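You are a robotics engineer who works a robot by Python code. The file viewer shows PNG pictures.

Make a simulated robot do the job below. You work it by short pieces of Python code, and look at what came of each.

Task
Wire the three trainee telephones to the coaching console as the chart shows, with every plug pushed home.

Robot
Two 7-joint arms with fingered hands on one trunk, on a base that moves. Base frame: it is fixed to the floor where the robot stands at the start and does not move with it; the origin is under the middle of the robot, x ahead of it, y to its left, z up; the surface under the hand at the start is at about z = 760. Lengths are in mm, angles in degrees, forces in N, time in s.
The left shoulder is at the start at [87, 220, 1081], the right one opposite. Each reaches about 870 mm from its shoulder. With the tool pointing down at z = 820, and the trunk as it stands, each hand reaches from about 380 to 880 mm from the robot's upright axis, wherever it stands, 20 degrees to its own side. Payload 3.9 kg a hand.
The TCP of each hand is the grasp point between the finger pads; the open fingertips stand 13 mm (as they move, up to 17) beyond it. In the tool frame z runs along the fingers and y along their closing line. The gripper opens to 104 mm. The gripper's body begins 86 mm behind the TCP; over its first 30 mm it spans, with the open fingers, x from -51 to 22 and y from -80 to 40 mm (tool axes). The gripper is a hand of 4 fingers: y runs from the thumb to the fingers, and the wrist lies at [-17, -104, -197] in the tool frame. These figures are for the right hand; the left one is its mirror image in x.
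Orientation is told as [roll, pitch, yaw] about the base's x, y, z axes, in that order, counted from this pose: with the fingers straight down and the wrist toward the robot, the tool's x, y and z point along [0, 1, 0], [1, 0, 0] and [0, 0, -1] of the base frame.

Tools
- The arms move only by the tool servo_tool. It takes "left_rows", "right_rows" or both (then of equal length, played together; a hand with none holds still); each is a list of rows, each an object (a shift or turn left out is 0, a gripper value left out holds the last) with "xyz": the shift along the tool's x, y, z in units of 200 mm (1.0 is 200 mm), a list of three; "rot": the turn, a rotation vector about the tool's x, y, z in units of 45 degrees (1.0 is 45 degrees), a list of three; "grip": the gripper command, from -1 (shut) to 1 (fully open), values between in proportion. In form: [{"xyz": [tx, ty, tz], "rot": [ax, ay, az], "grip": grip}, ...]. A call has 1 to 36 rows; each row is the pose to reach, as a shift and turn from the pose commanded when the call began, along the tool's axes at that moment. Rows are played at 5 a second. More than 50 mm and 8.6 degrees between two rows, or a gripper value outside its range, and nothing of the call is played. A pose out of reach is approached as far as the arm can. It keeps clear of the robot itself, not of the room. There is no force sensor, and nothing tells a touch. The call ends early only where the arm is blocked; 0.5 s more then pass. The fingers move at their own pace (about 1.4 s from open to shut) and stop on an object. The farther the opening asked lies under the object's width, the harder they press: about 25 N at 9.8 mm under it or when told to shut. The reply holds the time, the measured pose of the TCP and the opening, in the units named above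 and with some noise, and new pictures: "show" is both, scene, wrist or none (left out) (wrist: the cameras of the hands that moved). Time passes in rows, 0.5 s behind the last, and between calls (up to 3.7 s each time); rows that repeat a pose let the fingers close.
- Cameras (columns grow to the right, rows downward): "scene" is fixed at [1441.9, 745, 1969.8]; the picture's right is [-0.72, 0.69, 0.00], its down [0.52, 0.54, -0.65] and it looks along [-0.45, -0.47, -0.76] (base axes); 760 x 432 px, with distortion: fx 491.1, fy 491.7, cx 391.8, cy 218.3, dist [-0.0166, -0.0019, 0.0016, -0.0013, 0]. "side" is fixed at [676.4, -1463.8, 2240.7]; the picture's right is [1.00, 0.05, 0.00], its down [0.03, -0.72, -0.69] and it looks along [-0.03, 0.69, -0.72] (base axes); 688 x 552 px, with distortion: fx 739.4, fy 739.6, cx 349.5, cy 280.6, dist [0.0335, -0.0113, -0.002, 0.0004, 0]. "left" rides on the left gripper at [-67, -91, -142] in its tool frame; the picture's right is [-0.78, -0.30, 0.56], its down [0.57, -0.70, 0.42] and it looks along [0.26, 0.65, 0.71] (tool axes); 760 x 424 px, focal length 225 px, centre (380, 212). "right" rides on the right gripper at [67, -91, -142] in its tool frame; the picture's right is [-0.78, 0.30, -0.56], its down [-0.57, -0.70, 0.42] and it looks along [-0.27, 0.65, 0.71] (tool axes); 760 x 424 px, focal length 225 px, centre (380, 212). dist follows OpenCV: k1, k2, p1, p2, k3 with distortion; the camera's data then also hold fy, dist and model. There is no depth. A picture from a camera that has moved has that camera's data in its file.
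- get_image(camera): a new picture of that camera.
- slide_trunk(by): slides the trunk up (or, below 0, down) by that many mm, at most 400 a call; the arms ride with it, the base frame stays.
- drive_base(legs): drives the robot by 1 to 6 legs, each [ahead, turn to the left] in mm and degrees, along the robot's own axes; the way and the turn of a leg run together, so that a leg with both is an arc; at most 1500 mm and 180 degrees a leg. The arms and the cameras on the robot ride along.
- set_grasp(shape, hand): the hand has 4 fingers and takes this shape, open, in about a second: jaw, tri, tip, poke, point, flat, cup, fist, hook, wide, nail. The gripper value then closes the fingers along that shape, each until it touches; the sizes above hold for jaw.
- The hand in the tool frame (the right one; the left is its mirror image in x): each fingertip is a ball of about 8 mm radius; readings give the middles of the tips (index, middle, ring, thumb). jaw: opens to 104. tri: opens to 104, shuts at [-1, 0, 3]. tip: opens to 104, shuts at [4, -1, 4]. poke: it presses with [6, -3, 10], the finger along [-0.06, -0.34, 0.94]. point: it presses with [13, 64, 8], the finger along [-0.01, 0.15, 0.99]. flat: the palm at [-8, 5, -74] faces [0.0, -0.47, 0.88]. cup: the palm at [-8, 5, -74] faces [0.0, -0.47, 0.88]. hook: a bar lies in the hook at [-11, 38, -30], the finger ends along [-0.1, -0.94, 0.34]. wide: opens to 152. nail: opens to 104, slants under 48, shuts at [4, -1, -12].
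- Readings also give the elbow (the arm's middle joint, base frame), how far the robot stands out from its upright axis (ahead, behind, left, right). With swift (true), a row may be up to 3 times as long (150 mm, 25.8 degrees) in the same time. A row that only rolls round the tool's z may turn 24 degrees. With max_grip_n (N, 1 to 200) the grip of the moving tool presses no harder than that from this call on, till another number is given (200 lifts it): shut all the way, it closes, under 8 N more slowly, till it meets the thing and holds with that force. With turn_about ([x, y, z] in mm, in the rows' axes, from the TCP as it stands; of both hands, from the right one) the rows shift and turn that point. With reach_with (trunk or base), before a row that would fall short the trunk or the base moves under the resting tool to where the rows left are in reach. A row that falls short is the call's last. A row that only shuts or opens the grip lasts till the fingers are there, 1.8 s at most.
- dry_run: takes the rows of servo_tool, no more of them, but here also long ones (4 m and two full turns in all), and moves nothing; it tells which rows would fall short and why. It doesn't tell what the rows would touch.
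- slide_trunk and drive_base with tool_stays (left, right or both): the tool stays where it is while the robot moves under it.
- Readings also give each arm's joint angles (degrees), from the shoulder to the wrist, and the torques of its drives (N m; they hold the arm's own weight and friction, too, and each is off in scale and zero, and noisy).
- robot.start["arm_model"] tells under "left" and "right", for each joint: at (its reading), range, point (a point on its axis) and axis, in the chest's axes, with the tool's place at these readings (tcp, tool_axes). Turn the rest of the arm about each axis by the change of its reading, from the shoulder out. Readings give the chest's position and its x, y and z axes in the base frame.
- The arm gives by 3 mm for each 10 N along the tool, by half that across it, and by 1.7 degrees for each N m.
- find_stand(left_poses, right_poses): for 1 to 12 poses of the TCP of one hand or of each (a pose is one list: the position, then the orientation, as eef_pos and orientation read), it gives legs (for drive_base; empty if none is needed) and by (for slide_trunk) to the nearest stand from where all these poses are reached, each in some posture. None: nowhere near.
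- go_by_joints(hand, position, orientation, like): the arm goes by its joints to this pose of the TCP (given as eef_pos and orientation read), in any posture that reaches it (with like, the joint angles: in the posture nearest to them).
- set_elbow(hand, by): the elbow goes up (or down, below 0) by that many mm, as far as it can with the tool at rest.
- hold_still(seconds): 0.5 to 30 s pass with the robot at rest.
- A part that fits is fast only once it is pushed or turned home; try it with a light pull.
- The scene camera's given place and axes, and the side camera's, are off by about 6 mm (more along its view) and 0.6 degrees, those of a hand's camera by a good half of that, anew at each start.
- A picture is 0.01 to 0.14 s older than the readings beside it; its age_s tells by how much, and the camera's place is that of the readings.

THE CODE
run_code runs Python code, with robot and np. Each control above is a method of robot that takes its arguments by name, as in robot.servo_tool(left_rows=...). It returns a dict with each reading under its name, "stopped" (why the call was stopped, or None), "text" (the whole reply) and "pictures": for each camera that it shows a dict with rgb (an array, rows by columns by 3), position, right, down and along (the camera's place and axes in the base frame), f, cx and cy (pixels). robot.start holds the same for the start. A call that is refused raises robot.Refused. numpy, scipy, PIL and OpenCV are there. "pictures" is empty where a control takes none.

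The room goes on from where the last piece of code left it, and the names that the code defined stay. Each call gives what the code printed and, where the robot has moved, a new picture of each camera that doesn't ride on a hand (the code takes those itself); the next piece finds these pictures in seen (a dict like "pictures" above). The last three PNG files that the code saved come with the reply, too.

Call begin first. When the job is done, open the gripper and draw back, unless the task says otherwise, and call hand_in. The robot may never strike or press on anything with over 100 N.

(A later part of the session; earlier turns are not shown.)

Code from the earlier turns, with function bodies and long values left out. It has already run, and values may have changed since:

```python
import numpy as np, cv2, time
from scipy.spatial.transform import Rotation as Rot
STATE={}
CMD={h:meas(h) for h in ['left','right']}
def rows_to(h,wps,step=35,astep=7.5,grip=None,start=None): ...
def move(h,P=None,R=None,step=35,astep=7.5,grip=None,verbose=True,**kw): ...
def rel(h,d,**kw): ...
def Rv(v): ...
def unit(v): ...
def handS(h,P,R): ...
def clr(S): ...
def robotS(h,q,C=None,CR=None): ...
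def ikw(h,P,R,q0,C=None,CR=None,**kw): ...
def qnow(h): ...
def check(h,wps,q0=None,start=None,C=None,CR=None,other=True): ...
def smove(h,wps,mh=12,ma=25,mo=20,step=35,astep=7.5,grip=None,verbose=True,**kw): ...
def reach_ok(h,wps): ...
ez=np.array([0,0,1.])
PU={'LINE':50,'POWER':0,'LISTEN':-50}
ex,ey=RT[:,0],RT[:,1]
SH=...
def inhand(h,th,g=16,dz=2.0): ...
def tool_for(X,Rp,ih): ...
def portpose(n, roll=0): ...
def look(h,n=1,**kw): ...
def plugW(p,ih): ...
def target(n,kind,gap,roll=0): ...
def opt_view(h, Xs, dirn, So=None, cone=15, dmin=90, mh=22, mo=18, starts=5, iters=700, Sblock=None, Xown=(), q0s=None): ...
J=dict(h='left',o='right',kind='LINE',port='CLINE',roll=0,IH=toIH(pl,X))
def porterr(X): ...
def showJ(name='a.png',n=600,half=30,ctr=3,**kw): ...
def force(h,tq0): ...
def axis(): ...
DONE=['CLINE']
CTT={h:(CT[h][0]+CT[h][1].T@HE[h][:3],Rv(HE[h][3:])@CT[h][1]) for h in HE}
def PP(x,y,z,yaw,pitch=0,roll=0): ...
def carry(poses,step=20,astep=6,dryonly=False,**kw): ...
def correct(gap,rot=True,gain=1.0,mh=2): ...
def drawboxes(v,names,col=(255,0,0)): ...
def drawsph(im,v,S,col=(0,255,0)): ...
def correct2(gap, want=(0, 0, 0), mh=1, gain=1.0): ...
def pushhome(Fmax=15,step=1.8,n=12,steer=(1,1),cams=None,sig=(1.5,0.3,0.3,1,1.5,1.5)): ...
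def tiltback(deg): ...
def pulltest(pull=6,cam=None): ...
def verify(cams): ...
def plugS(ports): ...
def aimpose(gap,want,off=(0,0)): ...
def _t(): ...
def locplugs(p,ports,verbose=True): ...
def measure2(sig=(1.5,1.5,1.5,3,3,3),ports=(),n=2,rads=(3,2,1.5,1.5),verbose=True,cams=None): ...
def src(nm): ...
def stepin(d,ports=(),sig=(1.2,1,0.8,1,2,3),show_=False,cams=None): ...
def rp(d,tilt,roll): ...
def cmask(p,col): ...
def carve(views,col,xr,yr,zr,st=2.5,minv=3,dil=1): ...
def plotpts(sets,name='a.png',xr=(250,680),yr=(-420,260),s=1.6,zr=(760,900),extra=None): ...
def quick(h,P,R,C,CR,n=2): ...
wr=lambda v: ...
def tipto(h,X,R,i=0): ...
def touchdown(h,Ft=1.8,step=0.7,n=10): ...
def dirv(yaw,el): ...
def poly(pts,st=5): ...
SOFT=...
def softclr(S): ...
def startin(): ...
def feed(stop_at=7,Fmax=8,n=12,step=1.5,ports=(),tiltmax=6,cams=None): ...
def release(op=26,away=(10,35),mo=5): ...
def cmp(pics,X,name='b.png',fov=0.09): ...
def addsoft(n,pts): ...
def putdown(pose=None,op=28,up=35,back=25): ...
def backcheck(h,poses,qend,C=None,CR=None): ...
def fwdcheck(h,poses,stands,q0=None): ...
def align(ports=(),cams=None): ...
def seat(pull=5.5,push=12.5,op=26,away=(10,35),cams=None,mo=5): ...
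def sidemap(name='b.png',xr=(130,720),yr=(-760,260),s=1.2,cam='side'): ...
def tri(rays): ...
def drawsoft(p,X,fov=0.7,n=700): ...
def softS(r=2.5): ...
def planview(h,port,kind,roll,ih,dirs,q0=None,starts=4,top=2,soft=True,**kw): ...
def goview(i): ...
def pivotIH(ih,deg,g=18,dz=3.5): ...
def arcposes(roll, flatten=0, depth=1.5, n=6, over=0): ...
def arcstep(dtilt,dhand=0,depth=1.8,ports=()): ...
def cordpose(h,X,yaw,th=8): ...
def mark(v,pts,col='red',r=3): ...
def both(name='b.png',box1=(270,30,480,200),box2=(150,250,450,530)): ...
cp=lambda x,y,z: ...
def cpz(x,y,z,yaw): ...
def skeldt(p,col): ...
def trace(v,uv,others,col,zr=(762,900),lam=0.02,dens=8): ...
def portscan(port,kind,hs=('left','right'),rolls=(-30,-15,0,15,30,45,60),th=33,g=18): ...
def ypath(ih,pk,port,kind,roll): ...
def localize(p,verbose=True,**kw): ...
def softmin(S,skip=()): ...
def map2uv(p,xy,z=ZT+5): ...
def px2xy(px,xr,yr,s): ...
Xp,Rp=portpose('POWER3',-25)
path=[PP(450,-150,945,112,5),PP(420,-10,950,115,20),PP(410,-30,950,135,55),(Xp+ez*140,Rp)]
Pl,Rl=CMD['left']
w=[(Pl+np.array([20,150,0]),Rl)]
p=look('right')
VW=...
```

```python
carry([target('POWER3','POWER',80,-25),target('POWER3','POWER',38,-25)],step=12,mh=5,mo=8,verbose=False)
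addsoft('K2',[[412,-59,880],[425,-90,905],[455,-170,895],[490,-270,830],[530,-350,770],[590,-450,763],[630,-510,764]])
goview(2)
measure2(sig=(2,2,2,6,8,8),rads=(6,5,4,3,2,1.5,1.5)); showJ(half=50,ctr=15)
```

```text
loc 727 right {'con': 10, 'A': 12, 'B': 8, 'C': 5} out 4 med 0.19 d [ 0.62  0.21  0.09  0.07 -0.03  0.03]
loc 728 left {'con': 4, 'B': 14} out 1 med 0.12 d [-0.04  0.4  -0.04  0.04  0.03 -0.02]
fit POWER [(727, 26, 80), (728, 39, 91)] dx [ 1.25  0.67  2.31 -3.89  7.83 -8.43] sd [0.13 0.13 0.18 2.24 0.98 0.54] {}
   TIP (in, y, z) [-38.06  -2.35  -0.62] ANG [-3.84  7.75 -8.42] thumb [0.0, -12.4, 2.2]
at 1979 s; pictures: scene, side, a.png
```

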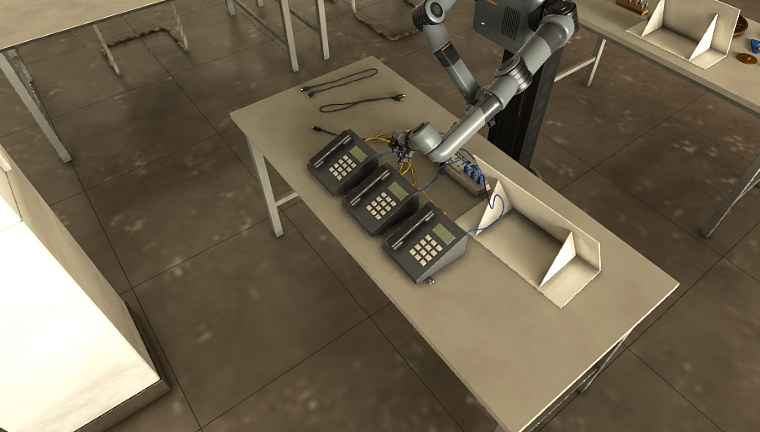

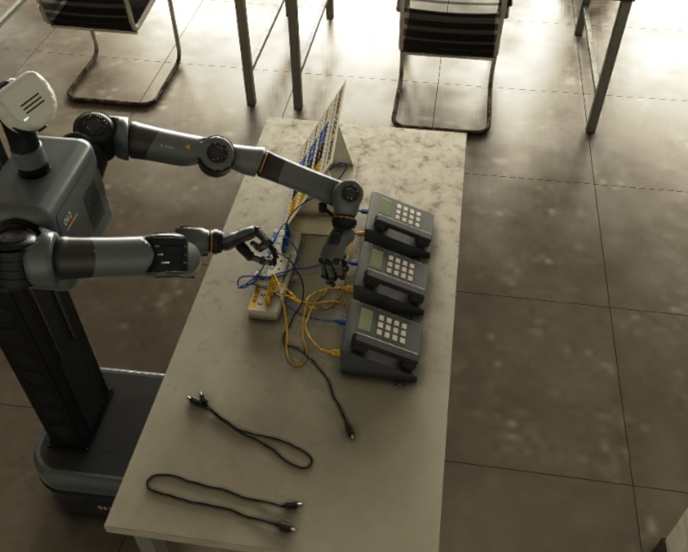

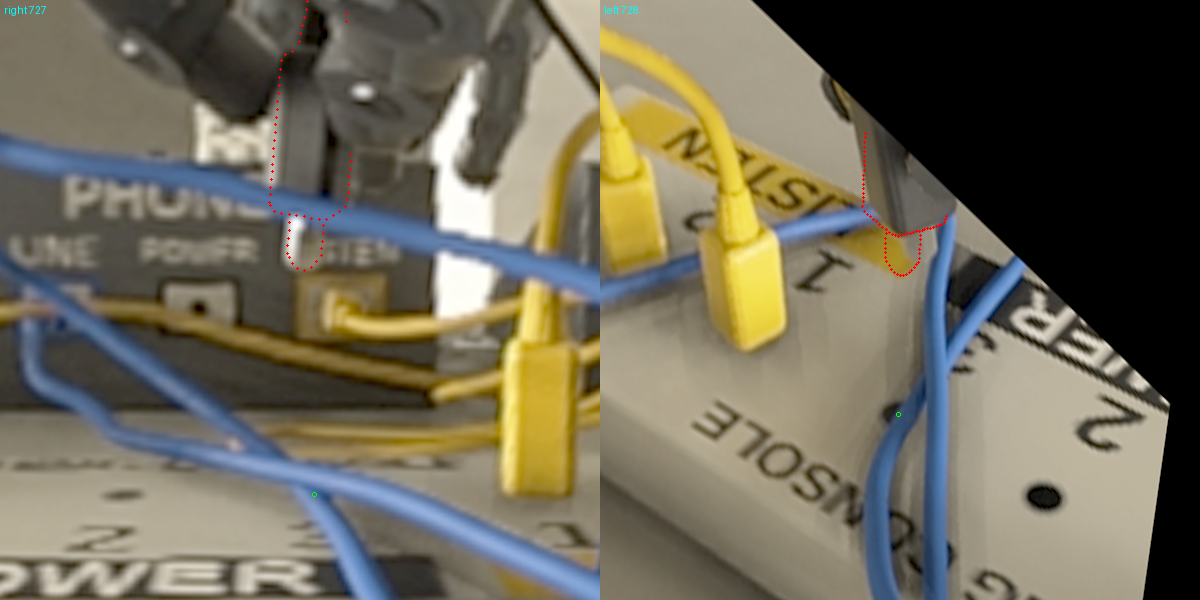

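```python
h='right'; correct(26); measure2(verbose=False)
def tipmove(d,gap,step=3):
    # put the pin's tip at the port plus d (world), gap above the face; no turn
    X=J['X']; Xp,Rp=portpose(J['port'],J['roll']); tip=X[0]+X[1][:,0]*SH[J['kind']]['ln']; tt=Xp+np.array(d,float)-Rp[:,0]*gap
    P=CMD[J['h']][0]+tt-tip; c=check(J['h'],[(P,CMD[J['h']][1])]); print('   clr',c['hand'],c['other'])
    if c['hand'][0]<1.5: raise RuntimeError('clr')
    move(J['h'],P,CMD[J['h']][1],step=step,verbose=False)
tipmove(-ey*7.5,16); measure2(verbose=False); tipmove(-ey*7.5,4); measure2(verbose=False); showJ(half=36,ctr=5)
```

```text
to home: clr (10.6, 8, 'console') (132.0, 9, 'table') other 76 marg 25
   TIP (in, y, z) [-25.47  -0.47   1.55] ANG [-1.95 -4.97  2.32] thumb [0.2, -13.1, 2.4]
   clr (7.5, 8, 'bLISTEN1') 88
   TIP (in, y, z) [-15.44   7.22  -1.03] ANG [ 3.34 -7.75  0.9 ] thumb [0.2, -13.1, 2.4]
   clr (4.9, 8, 'pLISTEN1') 101
   TIP (in, y, z) [-3.98  7.11 -2.95] ANG [  5.27 -10.9    2.21] thumb [0.2, -13.1, 2.4]
at 1984 s; pictures: scene, side, a.png
```

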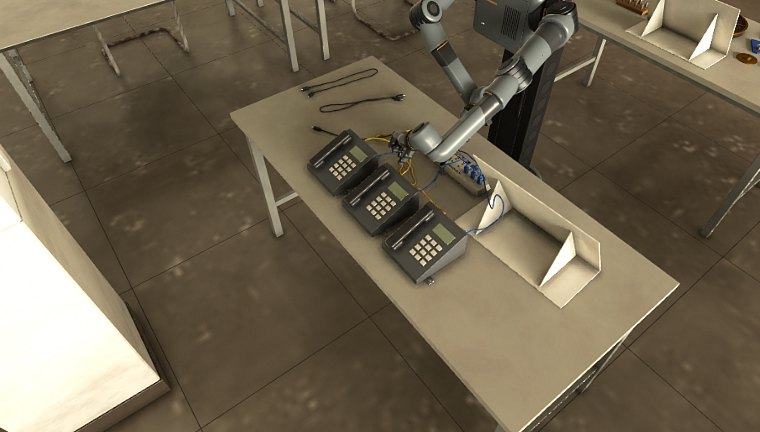

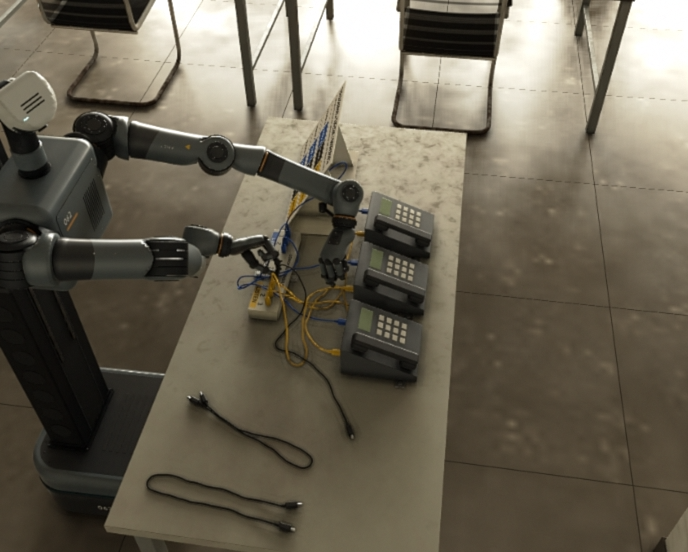

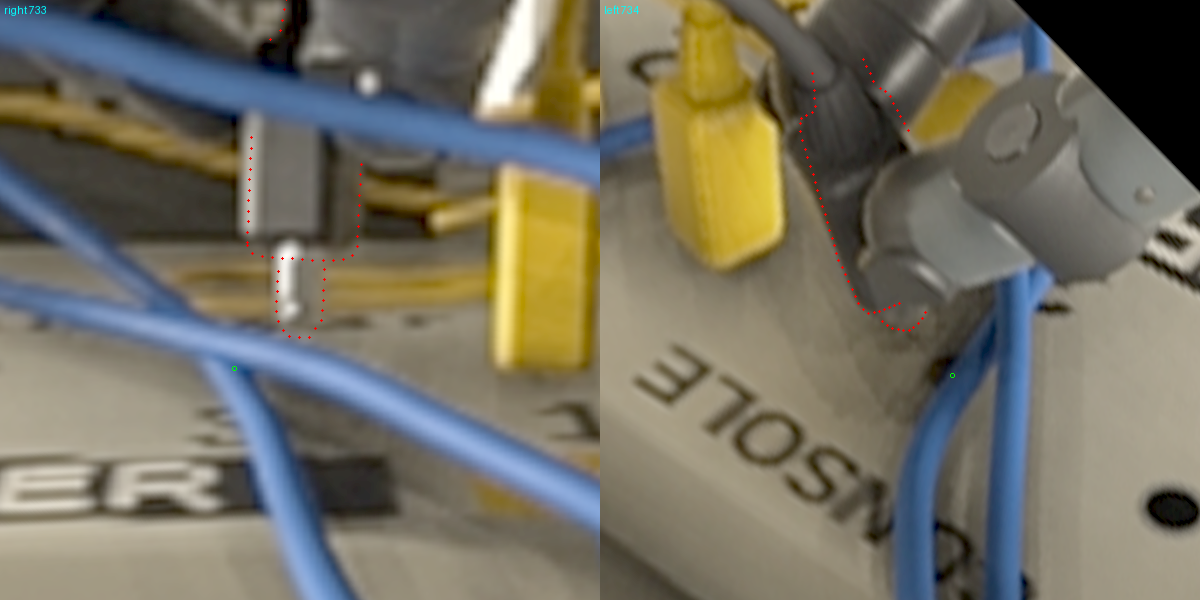

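```python
rel('right',[0,0,10],step=4,verbose=False); src('opt_view')
```

```text
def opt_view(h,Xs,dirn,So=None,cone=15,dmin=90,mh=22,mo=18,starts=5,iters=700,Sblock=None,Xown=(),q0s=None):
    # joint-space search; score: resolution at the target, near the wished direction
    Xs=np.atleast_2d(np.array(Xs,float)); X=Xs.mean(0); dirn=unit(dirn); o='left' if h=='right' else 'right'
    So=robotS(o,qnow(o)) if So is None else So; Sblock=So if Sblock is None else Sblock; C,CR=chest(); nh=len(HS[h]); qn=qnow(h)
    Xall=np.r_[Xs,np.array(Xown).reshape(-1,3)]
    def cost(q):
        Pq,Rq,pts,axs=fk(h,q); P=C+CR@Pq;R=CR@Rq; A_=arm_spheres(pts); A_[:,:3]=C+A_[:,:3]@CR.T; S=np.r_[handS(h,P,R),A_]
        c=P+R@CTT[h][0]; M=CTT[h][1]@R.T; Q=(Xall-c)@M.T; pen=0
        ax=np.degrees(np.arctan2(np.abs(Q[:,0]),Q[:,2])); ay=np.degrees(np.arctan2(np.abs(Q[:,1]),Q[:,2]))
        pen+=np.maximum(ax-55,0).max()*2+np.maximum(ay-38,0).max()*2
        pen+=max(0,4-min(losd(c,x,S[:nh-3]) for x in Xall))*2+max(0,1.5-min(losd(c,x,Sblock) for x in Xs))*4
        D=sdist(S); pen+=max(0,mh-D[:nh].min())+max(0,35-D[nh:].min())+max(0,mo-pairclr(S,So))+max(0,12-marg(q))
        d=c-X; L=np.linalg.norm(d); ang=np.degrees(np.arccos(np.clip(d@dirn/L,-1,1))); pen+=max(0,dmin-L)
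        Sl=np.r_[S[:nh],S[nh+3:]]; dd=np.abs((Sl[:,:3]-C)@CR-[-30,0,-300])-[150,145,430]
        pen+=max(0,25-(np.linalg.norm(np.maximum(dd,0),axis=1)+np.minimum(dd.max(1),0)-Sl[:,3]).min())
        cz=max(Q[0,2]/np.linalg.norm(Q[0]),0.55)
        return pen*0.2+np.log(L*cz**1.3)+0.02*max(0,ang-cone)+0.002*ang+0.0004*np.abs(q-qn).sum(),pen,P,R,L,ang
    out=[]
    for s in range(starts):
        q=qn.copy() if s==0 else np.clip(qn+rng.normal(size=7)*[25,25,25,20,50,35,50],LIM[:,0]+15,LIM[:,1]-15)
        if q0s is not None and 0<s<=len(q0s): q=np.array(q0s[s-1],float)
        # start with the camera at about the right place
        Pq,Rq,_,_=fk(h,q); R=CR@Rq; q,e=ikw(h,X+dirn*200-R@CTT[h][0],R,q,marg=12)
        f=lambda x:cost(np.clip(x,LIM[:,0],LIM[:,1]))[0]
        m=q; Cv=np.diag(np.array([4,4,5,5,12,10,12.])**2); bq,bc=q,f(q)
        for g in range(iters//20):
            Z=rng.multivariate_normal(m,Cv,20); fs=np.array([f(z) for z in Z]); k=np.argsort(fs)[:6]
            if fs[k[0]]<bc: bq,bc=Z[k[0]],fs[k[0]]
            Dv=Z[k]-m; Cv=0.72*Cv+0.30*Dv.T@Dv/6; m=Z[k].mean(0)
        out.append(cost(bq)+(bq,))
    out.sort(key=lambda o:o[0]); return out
at 1985 s; pictures: scene, side
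```

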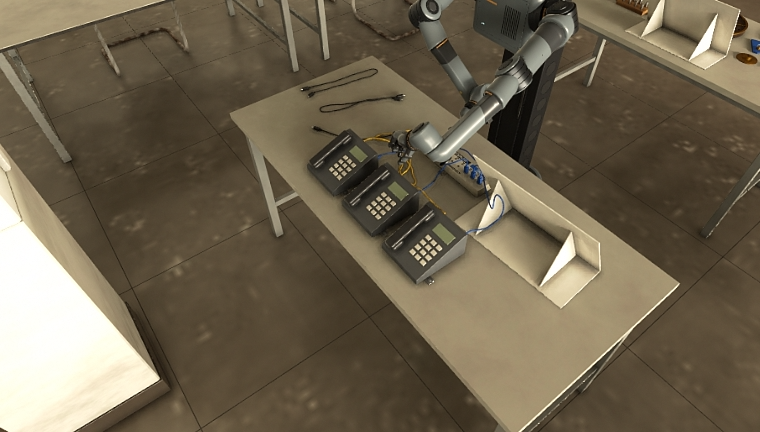

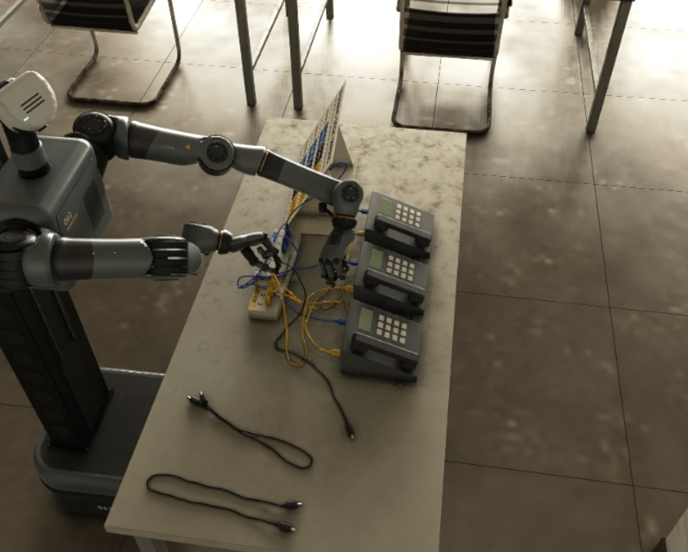

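```python
def planview2(dirs,q0s,starts=None,top=2,cone=6,infl=3,mh=20,mo=16,use_now=False):
    h=J['h']; o=J['o']; port=J['port']; Xp,Rp=portpose(port,J['roll'])
    P,R=tool_for(*target(port,J['kind'],1,J['roll']),J['IH']); q,e=ikw(h,P,R,qnow(h),marg=8); So=robotS(h,q); Sb=So.copy(); Sb[:39,3]+=infl
    plugs=[np.c_[np.array([portpose(n)[0]-portpose(n)[1][:,0]*t for t in (5,13,21,30,40)]),[8,8,8,5,3]] for n in DONE if n!=port]
    sf=np.concatenate(list(SOFT.values())); sf=sf[np.linalg.norm(sf-Xp,axis=1)>32]; sf=np.c_[sf,np.full(len(sf),2.0)]
    So2=np.r_[So,handS(h,P+Rp[:,0]*16,R),handS(h,P-Rp[:,0]*25,R),softS(0)]; out=[]
    own=[Xp-ey*30+ez*15,Xp+ez*30,Xp-Rp[:,0]*35] if port[0] in 'ABC' and port[1:] in PU else [Xp-ex*25,Xp+ex*20,Xp+ey*30,Xp-Rp[:,0]*40]
    c0=unit(P+R@CTT[h][0]-Xp)
    for d in dirs:
        res=opt_view(o,[Xp-Rp[:,0]*1,Xp-Rp[:,0]*9],dirv(*d),So=So2,Sblock=np.concatenate([Sb,sf]+plugs),Xown=own,starts=starts or len(q0s)+1,cone=cone,q0s=q0s,mh=mh,mo=mo)
        for c,pen,P2,R2,L,ang,q2 in res[:top]:
            v=unit(P2+R2@CTT[o][0]-Xp); print(' ',len(out),d,'cost %.2f pen %.1f L %.0f'%(c,pen,L),'yaw %.0f el %.0f sep %.0f'%(np.degrees(np.arctan2(v[1],v[0])),np.degrees(np.arcsin(v[2])),np.degrees(np.arccos(v@c0))),P2.round(),q2.round().astype(int).tolist(),clr(handS(o,P2,R2))[::2],softmin(handS(o,P2,R2))); out.append((P2,R2,q2))
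    return out
J['IH']=inhand('right',30,19,4.5)
VW=planview2([(72,25),(100,25),(5,35)],[[23,72,-39,97,126,-99,100],[44,81,-71,88,141,-93,66],[81,86,-132,90,-18,91,-111],[76,51,-116,62,-1,60,21]],top=3)
```

```text
0 (72, 25) cost 5.21 pen 0.0 L 236 yaw 90 el 25 sep 79 [288.  29. 930.] [72, 83, -126, 88, -3, 95, -106] (27.3, 'chart') (55, 'B1', 36)
  1 (72, 25) cost 5.28 pen 0.0 L 218 yaw 91 el 24 sep 78 [261.  38. 861.] [24, 79, -48, 94, 145, -93, 88] (26.5, 'chart') (38, 'B1', 36)
  2 (72, 25) cost 5.35 pen 0.0 L 178 yaw 53 el 30 sep 110 [ 515. -101.  814.] [75, 48, -116, 55, 0, 67, 8] (38.0, 'table') (14, 'Y2', 8)
  3 (100, 25) cost 4.78 pen 0.0 L 193 yaw 108 el 26 sep 62 [432. -43. 944.] [58, 77, -102, 93, 35, 76, -6] (25.0, 'chart') (45, 'K2', 0)
  4 (100, 25) cost 4.85 pen 0.0 L 223 yaw 101 el 30 sep 69 [428. -32. 963.] [74, 76, -120, 89, 35, 84, -3] (20.8, 'chart') (61, 'B1', 36)
  5 (100, 25) cost 4.92 pen 0.0 L 217 yaw 98 el 20 sep 71 [266.  11. 833.] [65, 87, -116, 97, -22, 69, -88] (32.8, 'table') (46, 'B1', 36)
  6 (5, 35) cost 4.98 pen 0.0 L 205 yaw 14 el 49 sep 121 [ 528. -185.  864.] [78, 23, -120, 21, 2, 89, 28] (61.2, 'bCLINE') (17, 'K2', 4)
  7 (5, 35) cost 5.05 pen 0.0 L 216 yaw 17 el 49 sep 120 [ 530. -181.  884.] [81, 28, -121, 29, 5, 88, 24] (75.0, 'phC') (27, 'K2', 4)
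  8 (5, 35) cost 5.06 pen 0.0 L 265 yaw 0 el 34 sep 139 [ 531. -206.  926.] [81, 37, -126, 49, 25, 78, -100] (61.8, 'hsB') (21, 'Y1', 6)
at 1985 s; pictures: none, as the robot has not moved
```

```python
P3,R3,_=VW[3]; Pl,Rl=CMD['left']
w=[(Pl+np.array([0,0,70]),Rl),((Pl+P3)/2+np.array([0,0,110]),Rl),(P3+ez*50,R3),(P3,R3)]; c=check('left',w); print(c,reach_ok('left',w),min(softmin(handS('left',*x)) for x in rows_to('left',w,20,5)))
smove('left',w,mh=15,mo=15,verbose=False)
J['IH']=inhand('right',30,19,4.5)
measure2(sig=(2,2,2,6,8,8),rads=(6,5,4,3,2,1.5,1.5),n=3); showJ(half=36,ctr=5)
```

```text
{'hand': (25.0, 35, 'chart'), 'arm': (62.3, 9, 'chart'), 'marg': 27, 'ikerr': np.float64(0.3), 'other': 19, 'self': 222, 'q': array([ 49.,  77., -90.,  92.,  30.,  74.,  -2.])} True (38, 'Y1', 0)
loc 735 right {'con': 15, 'A': 14, 'B': 4, 'C': 5} out 2 med 0.14 d [ 0.4  -0.31  0.13 -0.02 -0.01  0.01]
loc 736 left {'con': 8, 'C': 13} out 1 med 0.10 d [ 0.71  0.55 -0.32 -0.01 -0.05  0.02]
fit POWER [(735, 27, 57), (736, 37, 113)] dx [  0.83  -1.19   1.53   5.96 -13.27   2.24] sd [0.08 0.1  0.15 3.65 0.58 0.52] {}
   TIP (in, y, z) [-15.94   7.15  -0.05] ANG [  5.75 -21.1    6.29] thumb [0.2, -13.1, 2.4]
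at 1989 s; pictures: scene, side, a.png
```

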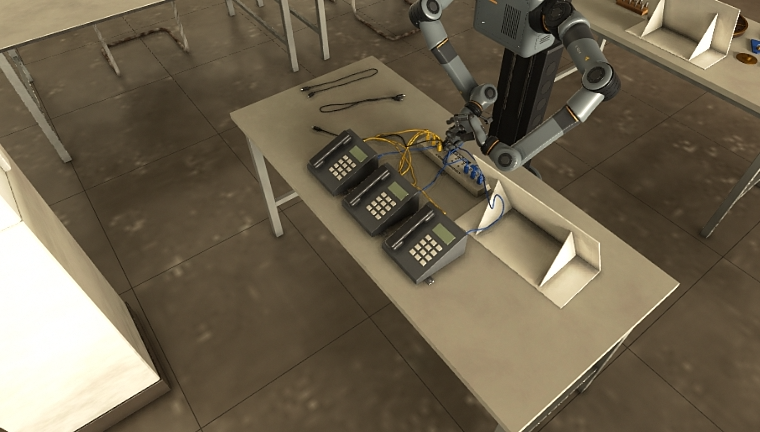

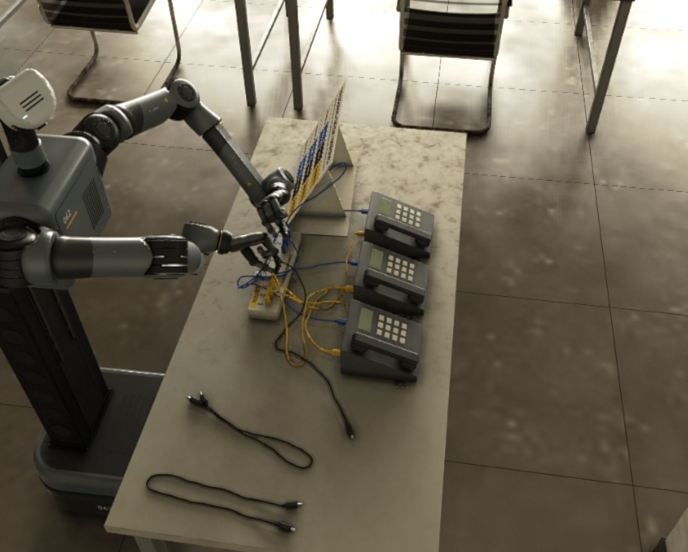

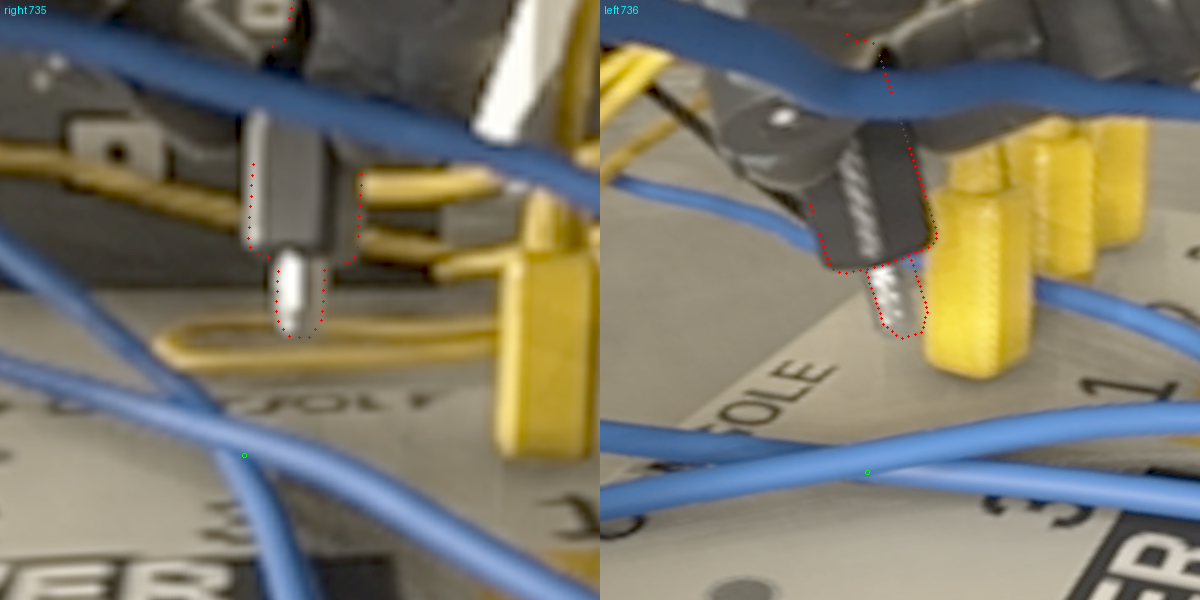

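```python
measure2(sig=(1,1,1,6,4,4),rads=(3,2,1.5,1.25),n=3)
def homecheck(fr=1.0,gap=0):
    h=J['h']; X=J['X']; Xt,Rt=target(J['port'],J['kind'],gap,J['roll']); ln=SH[J['kind']]['ln']
    v=np.cross(X[1][:,0],Rt[:,0]); dR=Rot.from_rotvec(unit(v)*np.arcsin(np.linalg.norm(v))*fr).as_matrix(); tip=X[0]+X[1][:,0]*ln; tt=Xt+Rt[:,0]*ln; Pc,Rc=CMD[h]; P,R=tt+dR@(Pc-tip),dR@Rc
    S=handS(h,P+Rt[:,0]*(ln+gap),R); c=check(h,[(P,R),(P+Rt[:,0]*(ln+gap),R)]); print(fr,c,'body',clr(S[27:]),'fingers',clr(S[:27]),softmin(S[27:]))
for fr in (1,0.75,0.5): homecheck(fr)
src('arcposes'); src('arcstep')
```

```text
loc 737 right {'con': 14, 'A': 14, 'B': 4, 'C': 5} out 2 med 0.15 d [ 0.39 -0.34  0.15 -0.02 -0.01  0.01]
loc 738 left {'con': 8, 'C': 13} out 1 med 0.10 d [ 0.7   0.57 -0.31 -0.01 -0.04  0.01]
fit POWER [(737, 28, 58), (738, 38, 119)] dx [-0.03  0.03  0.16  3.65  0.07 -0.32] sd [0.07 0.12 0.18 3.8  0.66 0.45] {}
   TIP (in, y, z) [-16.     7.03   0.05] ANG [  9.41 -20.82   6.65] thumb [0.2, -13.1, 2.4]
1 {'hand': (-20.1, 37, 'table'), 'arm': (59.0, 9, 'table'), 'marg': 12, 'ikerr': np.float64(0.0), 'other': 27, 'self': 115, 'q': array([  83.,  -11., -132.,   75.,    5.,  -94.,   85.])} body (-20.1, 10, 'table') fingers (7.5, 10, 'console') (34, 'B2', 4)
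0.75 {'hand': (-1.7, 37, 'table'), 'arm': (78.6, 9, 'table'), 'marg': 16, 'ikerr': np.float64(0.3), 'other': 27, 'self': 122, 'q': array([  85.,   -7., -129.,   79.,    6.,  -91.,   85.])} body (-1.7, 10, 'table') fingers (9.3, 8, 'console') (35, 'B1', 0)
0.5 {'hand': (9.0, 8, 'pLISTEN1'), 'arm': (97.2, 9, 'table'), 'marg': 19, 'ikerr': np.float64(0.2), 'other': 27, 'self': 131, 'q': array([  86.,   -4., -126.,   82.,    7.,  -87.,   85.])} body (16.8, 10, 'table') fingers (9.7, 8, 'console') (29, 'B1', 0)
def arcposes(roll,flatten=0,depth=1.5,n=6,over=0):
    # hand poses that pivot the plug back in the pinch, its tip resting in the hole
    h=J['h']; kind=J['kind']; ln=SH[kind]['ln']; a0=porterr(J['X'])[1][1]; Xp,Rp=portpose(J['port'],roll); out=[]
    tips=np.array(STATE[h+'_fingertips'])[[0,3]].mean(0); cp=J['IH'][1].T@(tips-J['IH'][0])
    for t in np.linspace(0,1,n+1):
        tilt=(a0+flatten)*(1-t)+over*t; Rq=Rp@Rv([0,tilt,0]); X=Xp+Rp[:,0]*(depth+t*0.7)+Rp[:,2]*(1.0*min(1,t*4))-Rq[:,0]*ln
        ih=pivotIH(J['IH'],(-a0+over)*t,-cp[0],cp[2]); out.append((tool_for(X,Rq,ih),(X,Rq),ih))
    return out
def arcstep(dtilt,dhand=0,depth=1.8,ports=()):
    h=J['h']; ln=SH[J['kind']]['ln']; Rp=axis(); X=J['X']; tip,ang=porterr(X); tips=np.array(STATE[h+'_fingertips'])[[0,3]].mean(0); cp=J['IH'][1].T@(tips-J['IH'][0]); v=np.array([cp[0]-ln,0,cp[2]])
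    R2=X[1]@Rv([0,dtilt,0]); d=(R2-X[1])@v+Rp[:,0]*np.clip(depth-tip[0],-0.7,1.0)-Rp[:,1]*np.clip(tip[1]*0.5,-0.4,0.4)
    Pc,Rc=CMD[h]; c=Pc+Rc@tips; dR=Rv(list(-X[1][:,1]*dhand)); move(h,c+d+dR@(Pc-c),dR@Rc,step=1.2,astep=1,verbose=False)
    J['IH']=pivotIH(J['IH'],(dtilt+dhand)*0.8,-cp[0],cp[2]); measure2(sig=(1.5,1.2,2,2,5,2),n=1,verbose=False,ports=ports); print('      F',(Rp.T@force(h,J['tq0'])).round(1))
at 1990 s; pictures: scene, side
```

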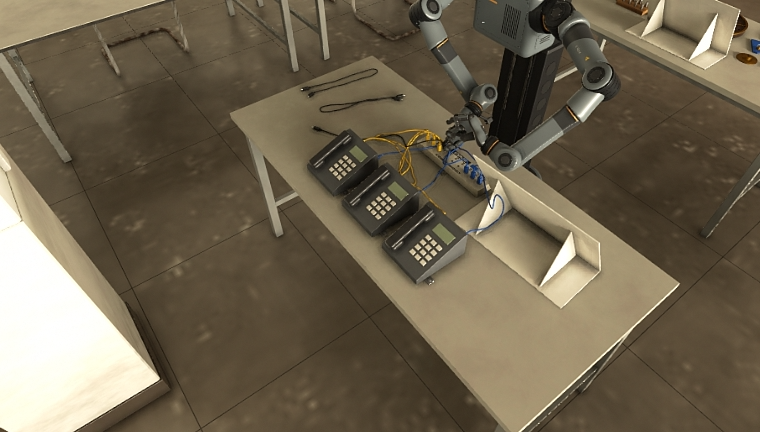

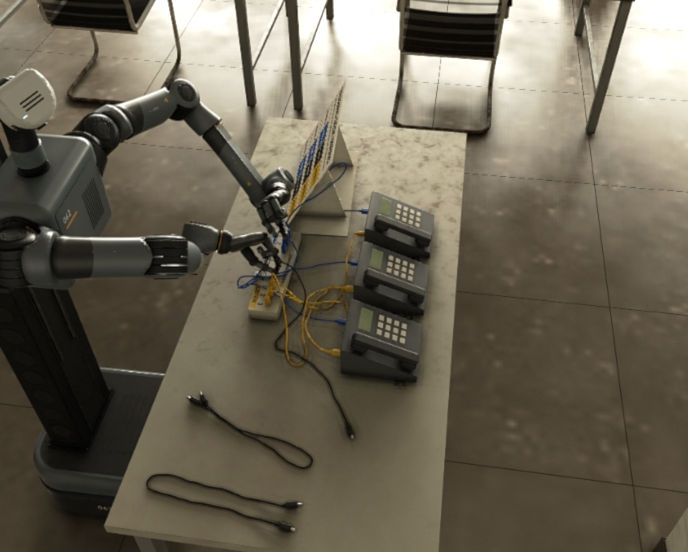

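```python
def turnplug(dy,dz):
    # turn the hand about the pin's tip, by angles about the port's y and z axes
    h=J['h']; X=J['X']; Rp=axis(); tip=X[0]+X[1][:,0]*SH[J['kind']]['ln']; dR=Rv(list(Rp[:,1]*dy+Rp[:,2]*dz)); Pc,Rc=CMD[h]; P,R=tip+dR@(Pc-tip),dR@Rc
    c=check(h,[(P,R)]); print('   turn clr',c['hand'],c['other'])
    if c['hand'][0]<2 or c['other']<5: raise RuntimeError('clr')
    move(h,P,R,step=5,astep=2,verbose=False)
def m2(n=2): return measure2(sig=(1,1,1,2,2.5,2),rads=(2.5,1.5,1.25),n=n,verbose=False)
turnplug(6,-6); m2(); tipmove(-ey*7.5,4); m2(); startin(); tipmove(-ey*7,1.0,step=1.5); m2(); print(force(h,J['tq0']).round(1)); showJ(half=36,ctr=5)
```

```text
turn clr (6.2, 8, 'bLISTEN1') 24
   TIP (in, y, z) [-16.19   7.19  -0.41] ANG [  8.81 -16.11   0.65] thumb [0.2, -13.1, 2.4]
   clr (1.5, 8, 'pLISTEN1') 36
   TIP (in, y, z) [-4.16  6.37 -2.47] ANG [  8.3  -15.19  -0.13] thumb [0.2, -13.1, 2.4]
   clr (0.4, 8, 'pLISTEN1') 40
Traceback (most recent call last):
  File "code384", line 8, in <module>
    turnplug(6,-6); m2(); tipmove(-ey*7.5,4); m2(); startin(); tipmove(-ey*7,1.0,step=1.5); m2(); print(force(h,J['tq0']).round(1)); showJ(half=36,ctr=5)
                                                               ~~~~~~~^^^^^^^^^^^^^^^^^^^^
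  File "code379", line 6, in tipmove
    if c['hand'][0]<1.5: raise RuntimeError('clr')
                         ^^^^^^^^^^^^^^^^^^^^^^^^^
RuntimeError: clr
at 1994 s; pictures: scene, side
```

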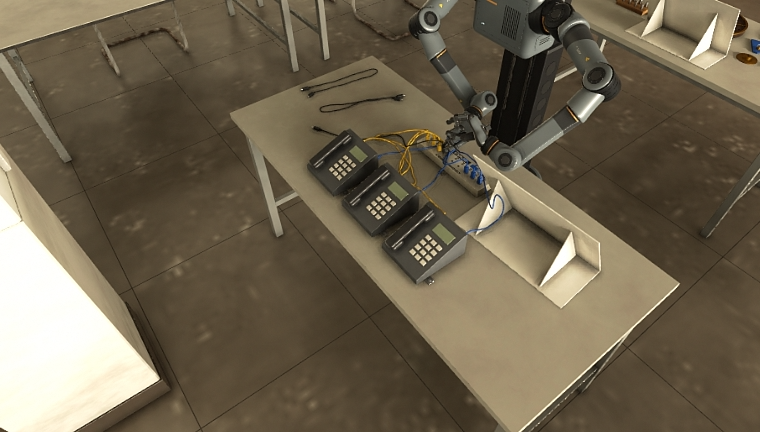

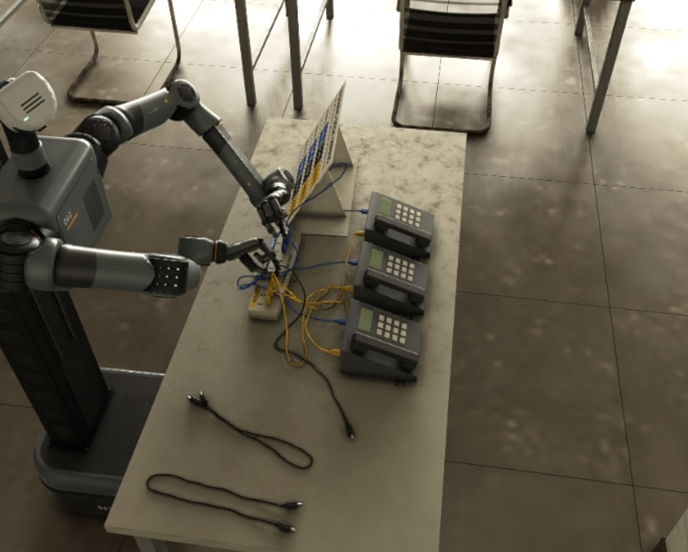

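```python
tipmove(-ey*4.5,1.2,step=1.5); m2(); print(force(h,J['tq0']).round(1)); showJ('b.png',half=36,ctr=5)
tipmove(ey*9,1.0,step=1.5); m2(); print(force(h,J['tq0']).round(1)); showJ(half=36,ctr=5)
```

```text
clr (2.9, 8, 'pLISTEN1') 40
   TIP (in, y, z) [-1.16  3.7  -1.64] ANG [  7.83 -17.04   0.16] thumb [0.2, -13.1, 2.4]
[ 0.1 -0.1  0. ]
   clr (15.4, 9, 'pLISTEN1') 36
   TIP (in, y, z) [-1.07 -7.24  3.25] ANG [  8.5  -15.99   0.08] thumb [0.2, -13.1, 2.4]
[ 0.3  0.3 -0.6]
at 1998 s; pictures: scene, side, b.png, a.png
```

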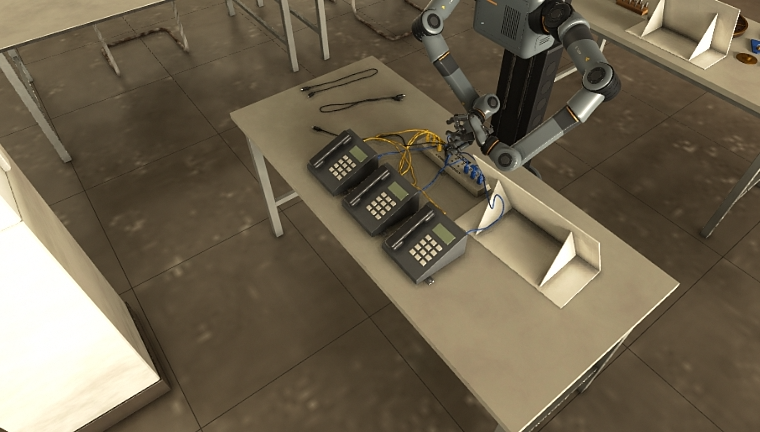

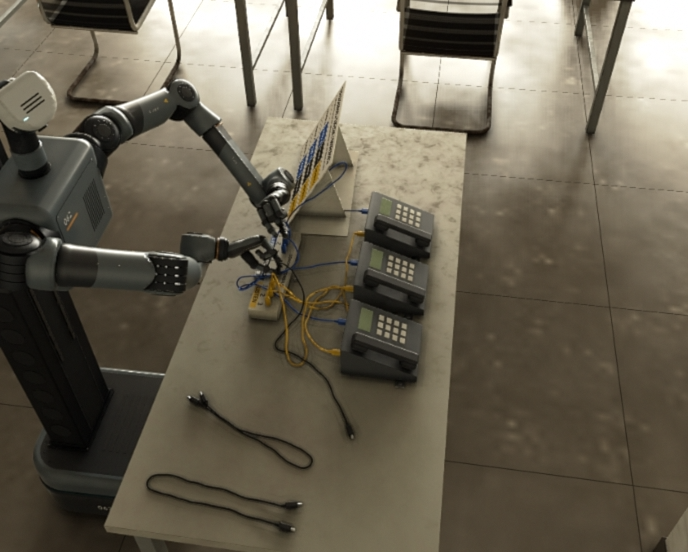

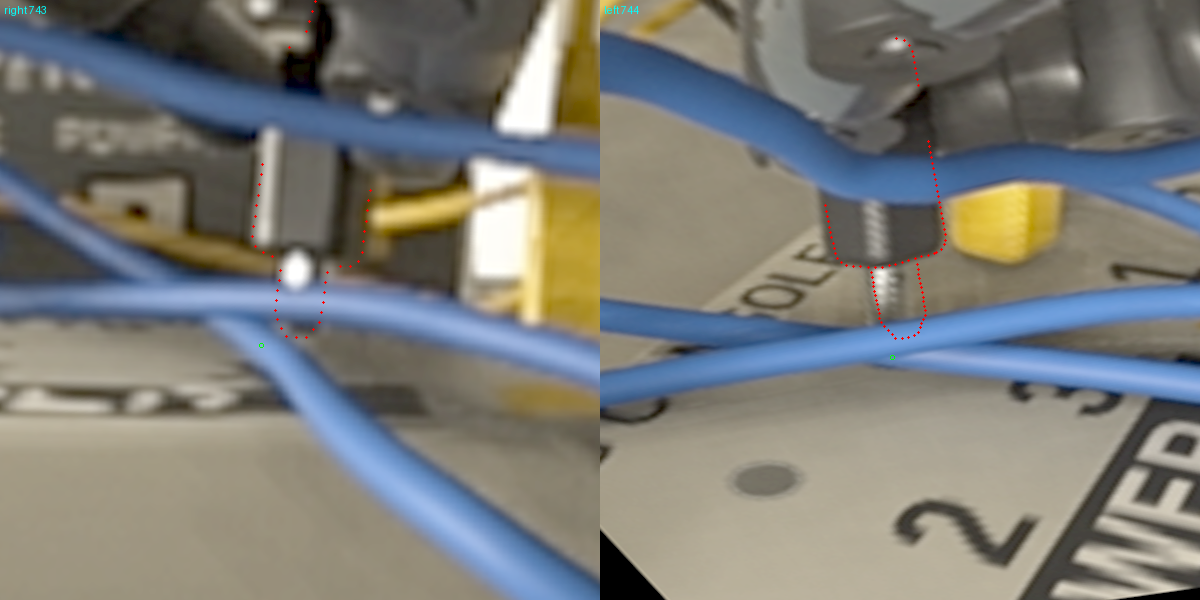

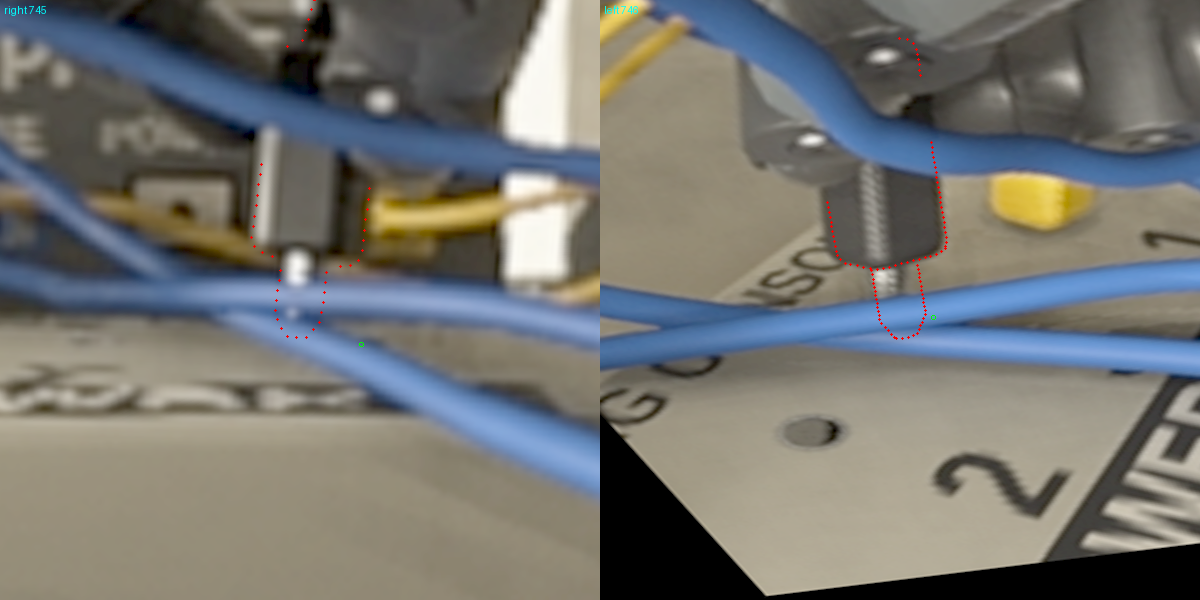

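```python
tipmove(ey*11.5,1.0,step=1.5); m2(); tipmove(ey*0,1.5,step=2); m2(); print(force(h,J['tq0']).round(1)); showJ(half=36,ctr=5)
```

```text
clr (18.7, 9, 'pLISTEN1') 35
   TIP (in, y, z) [-0.98 -9.84  4.41] ANG [  8.42 -14.48   2.16] thumb [0.2, -13.1, 2.4]
   clr (8.7, 8, 'pLISTEN1') 39
   TIP (in, y, z) [-1.62 -1.11  0.82] ANG [  9.16 -17.63   1.13] thumb [0.2, -13.1, 2.4]
[-0.3  0.5 -0.2]
at 2002 s; pictures: scene, side, a.png
```

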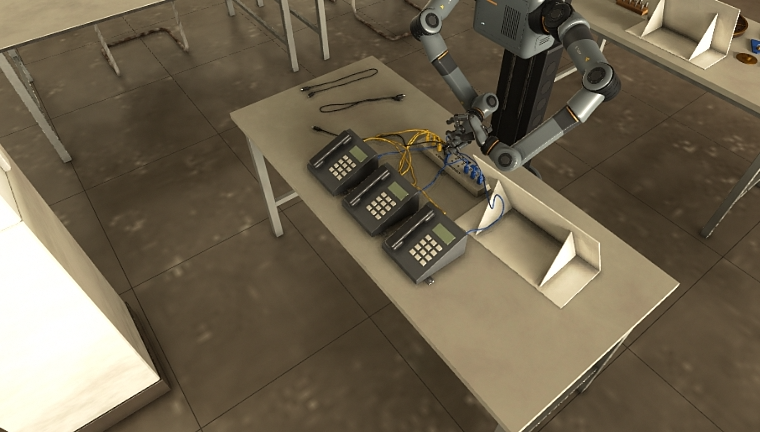

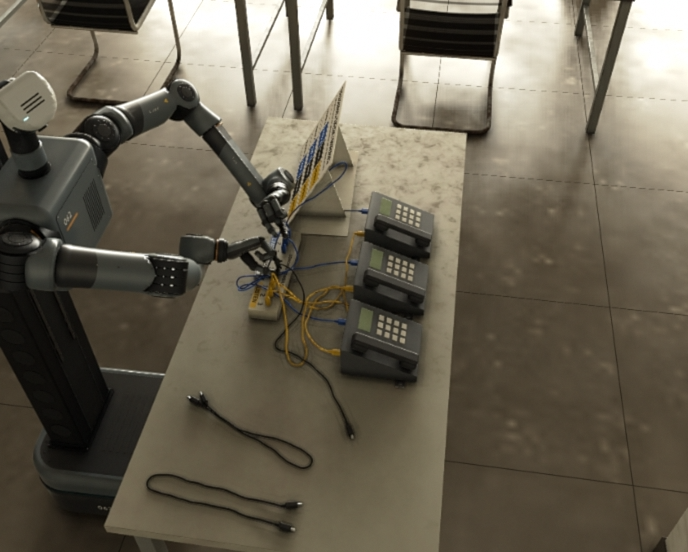

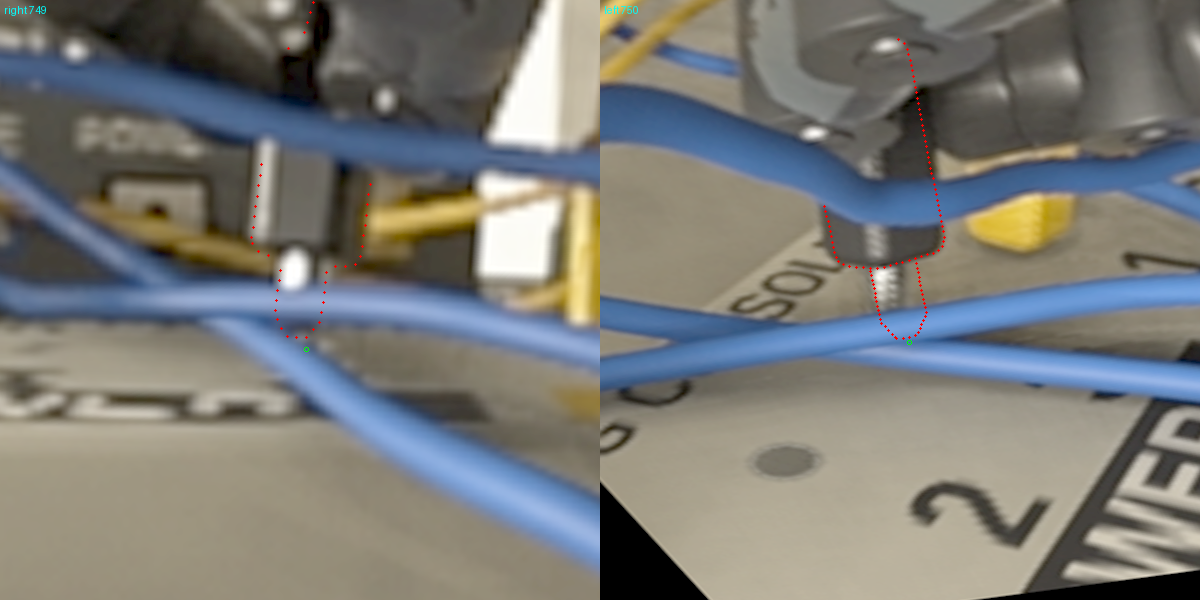

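```python
tipmove(-axis()[:,2]*0.3,0.3,step=1.2); m2(); startin()
for k in range(2):
    tip,ang=porterr(J['X']); move(h,CMD[h][0]+axis()@np.r_[1.0,np.clip(-tip[1:]*0.5,-0.5,0.5)],step=1.2,verbose=False); m2(); print('   F',(axis().T@force(h,J['tq0'])).round(1))
for k in range(3): arcstep(3.5,depth=2.2)
showJ(half=36,ctr=0)
```

```text
clr (7.1, 8, 'pLISTEN1') 40
   TIP (in, y, z) [-0.54  0.04  2.83] ANG [  9.43 -21.16   0.86] thumb [0.2, -13.1, 2.4]
   TIP (in, y, z) [-0.01  0.02  2.43] ANG [ 10.   -20.8    0.22] thumb [0.2, -13.1, 2.4]
   F [ 0.8  0.  -0.4]
   TIP (in, y, z) [ 0.75 -0.5   1.83] ANG [  9.42 -21.33   0.05] thumb [-1.2, -10.7, 2.0]
   F [1.  0.9 0.3]
   TIP (in, y, z) [ 0.92 -0.68  1.85] ANG [  8.29 -20.05   0.37] thumb [-1.6, -10.4, 2.5]
      F [ 1.6  1.5 -0.1]
   TIP (in, y, z) [ 1.28 -0.87  1.95] ANG [  7.72 -19.96  -1.55] thumb [-1.6, -10.4, 2.5]
      F [2.5 1.7 0.6]
   TIP (in, y, z) [ 1.57 -0.62  2.07] ANG [  7.   -18.06  -1.91] thumb [-1.6, -10.4, 2.5]
      F [2.7 2.1 1.2]
at 2009 s; pictures: scene, side, a.png
```

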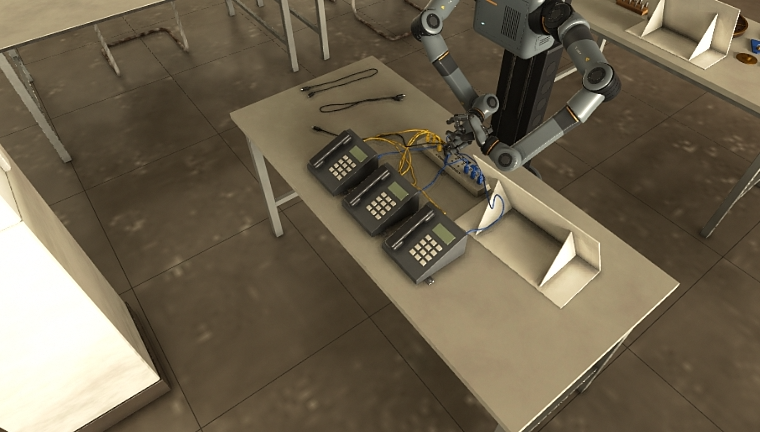

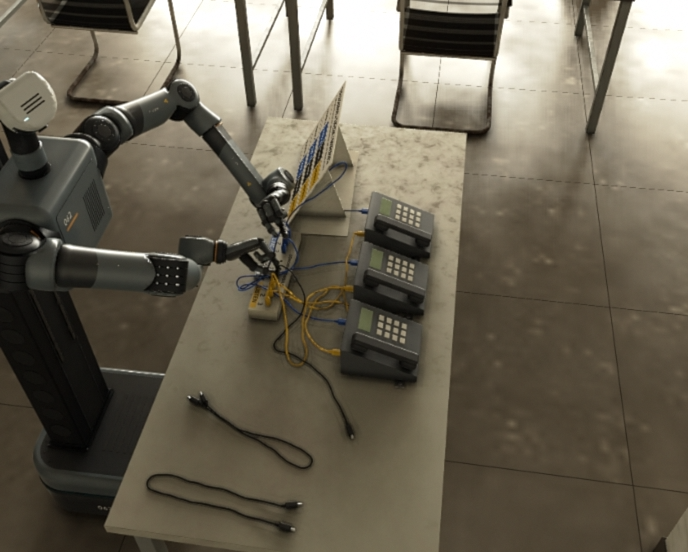

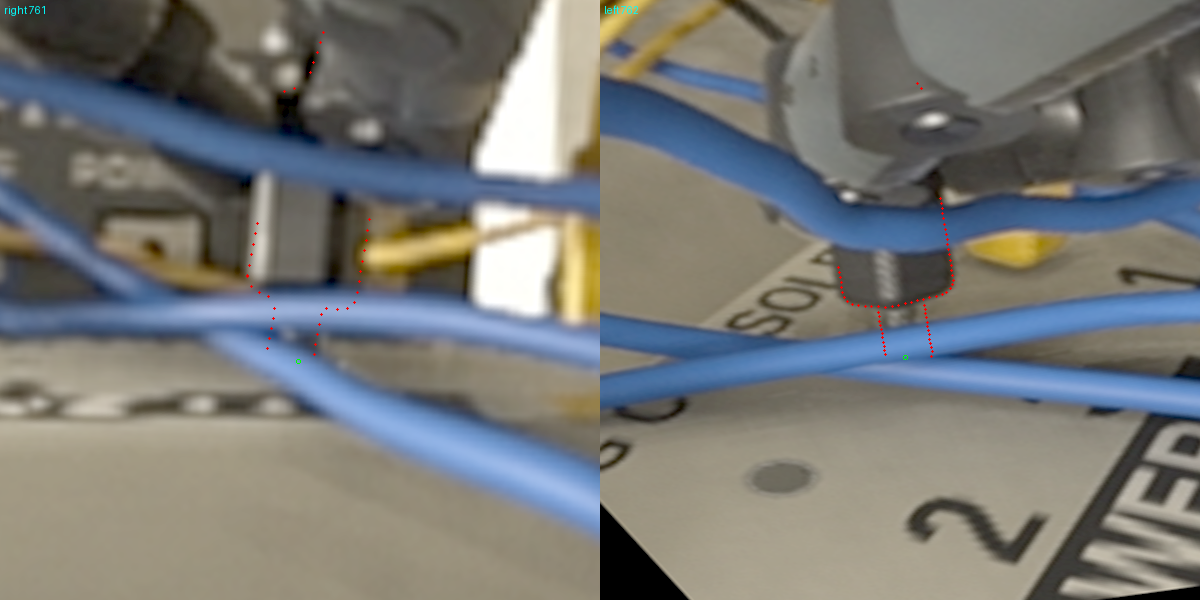

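```python
for k in range(4): arcstep(3.5,depth=porterr(J['X'])[0][0]+0.2)
showJ(half=30,ctr=-3)
```

```text
TIP (in, y, z) [ 2.01 -0.84  1.72] ANG [  6.59 -13.61  -3.82] thumb [-1.6, -10.4, 2.5]
      F [2.5 2.1 1.3]
   TIP (in, y, z) [ 2.07 -0.93  2.06] ANG [  5.79 -11.71  -3.83] thumb [-1.6, -10.4, 2.5]
      F [2.6 2.  1.6]
   TIP (in, y, z) [ 3.8  -1.59  1.48] ANG [ 6.57 -5.31 -6.36] thumb [-1.6, -10.4, 2.5]
      F [2.7 2.  2. ]
   TIP (in, y, z) [ 3.92 -1.54  1.23] ANG [ 6.39 -2.75 -6.2 ] thumb [-1.6, -10.4, 2.5]
      F [3.1 2.4 2.2]
at 2013 s; pictures: scene, side, a.png
```

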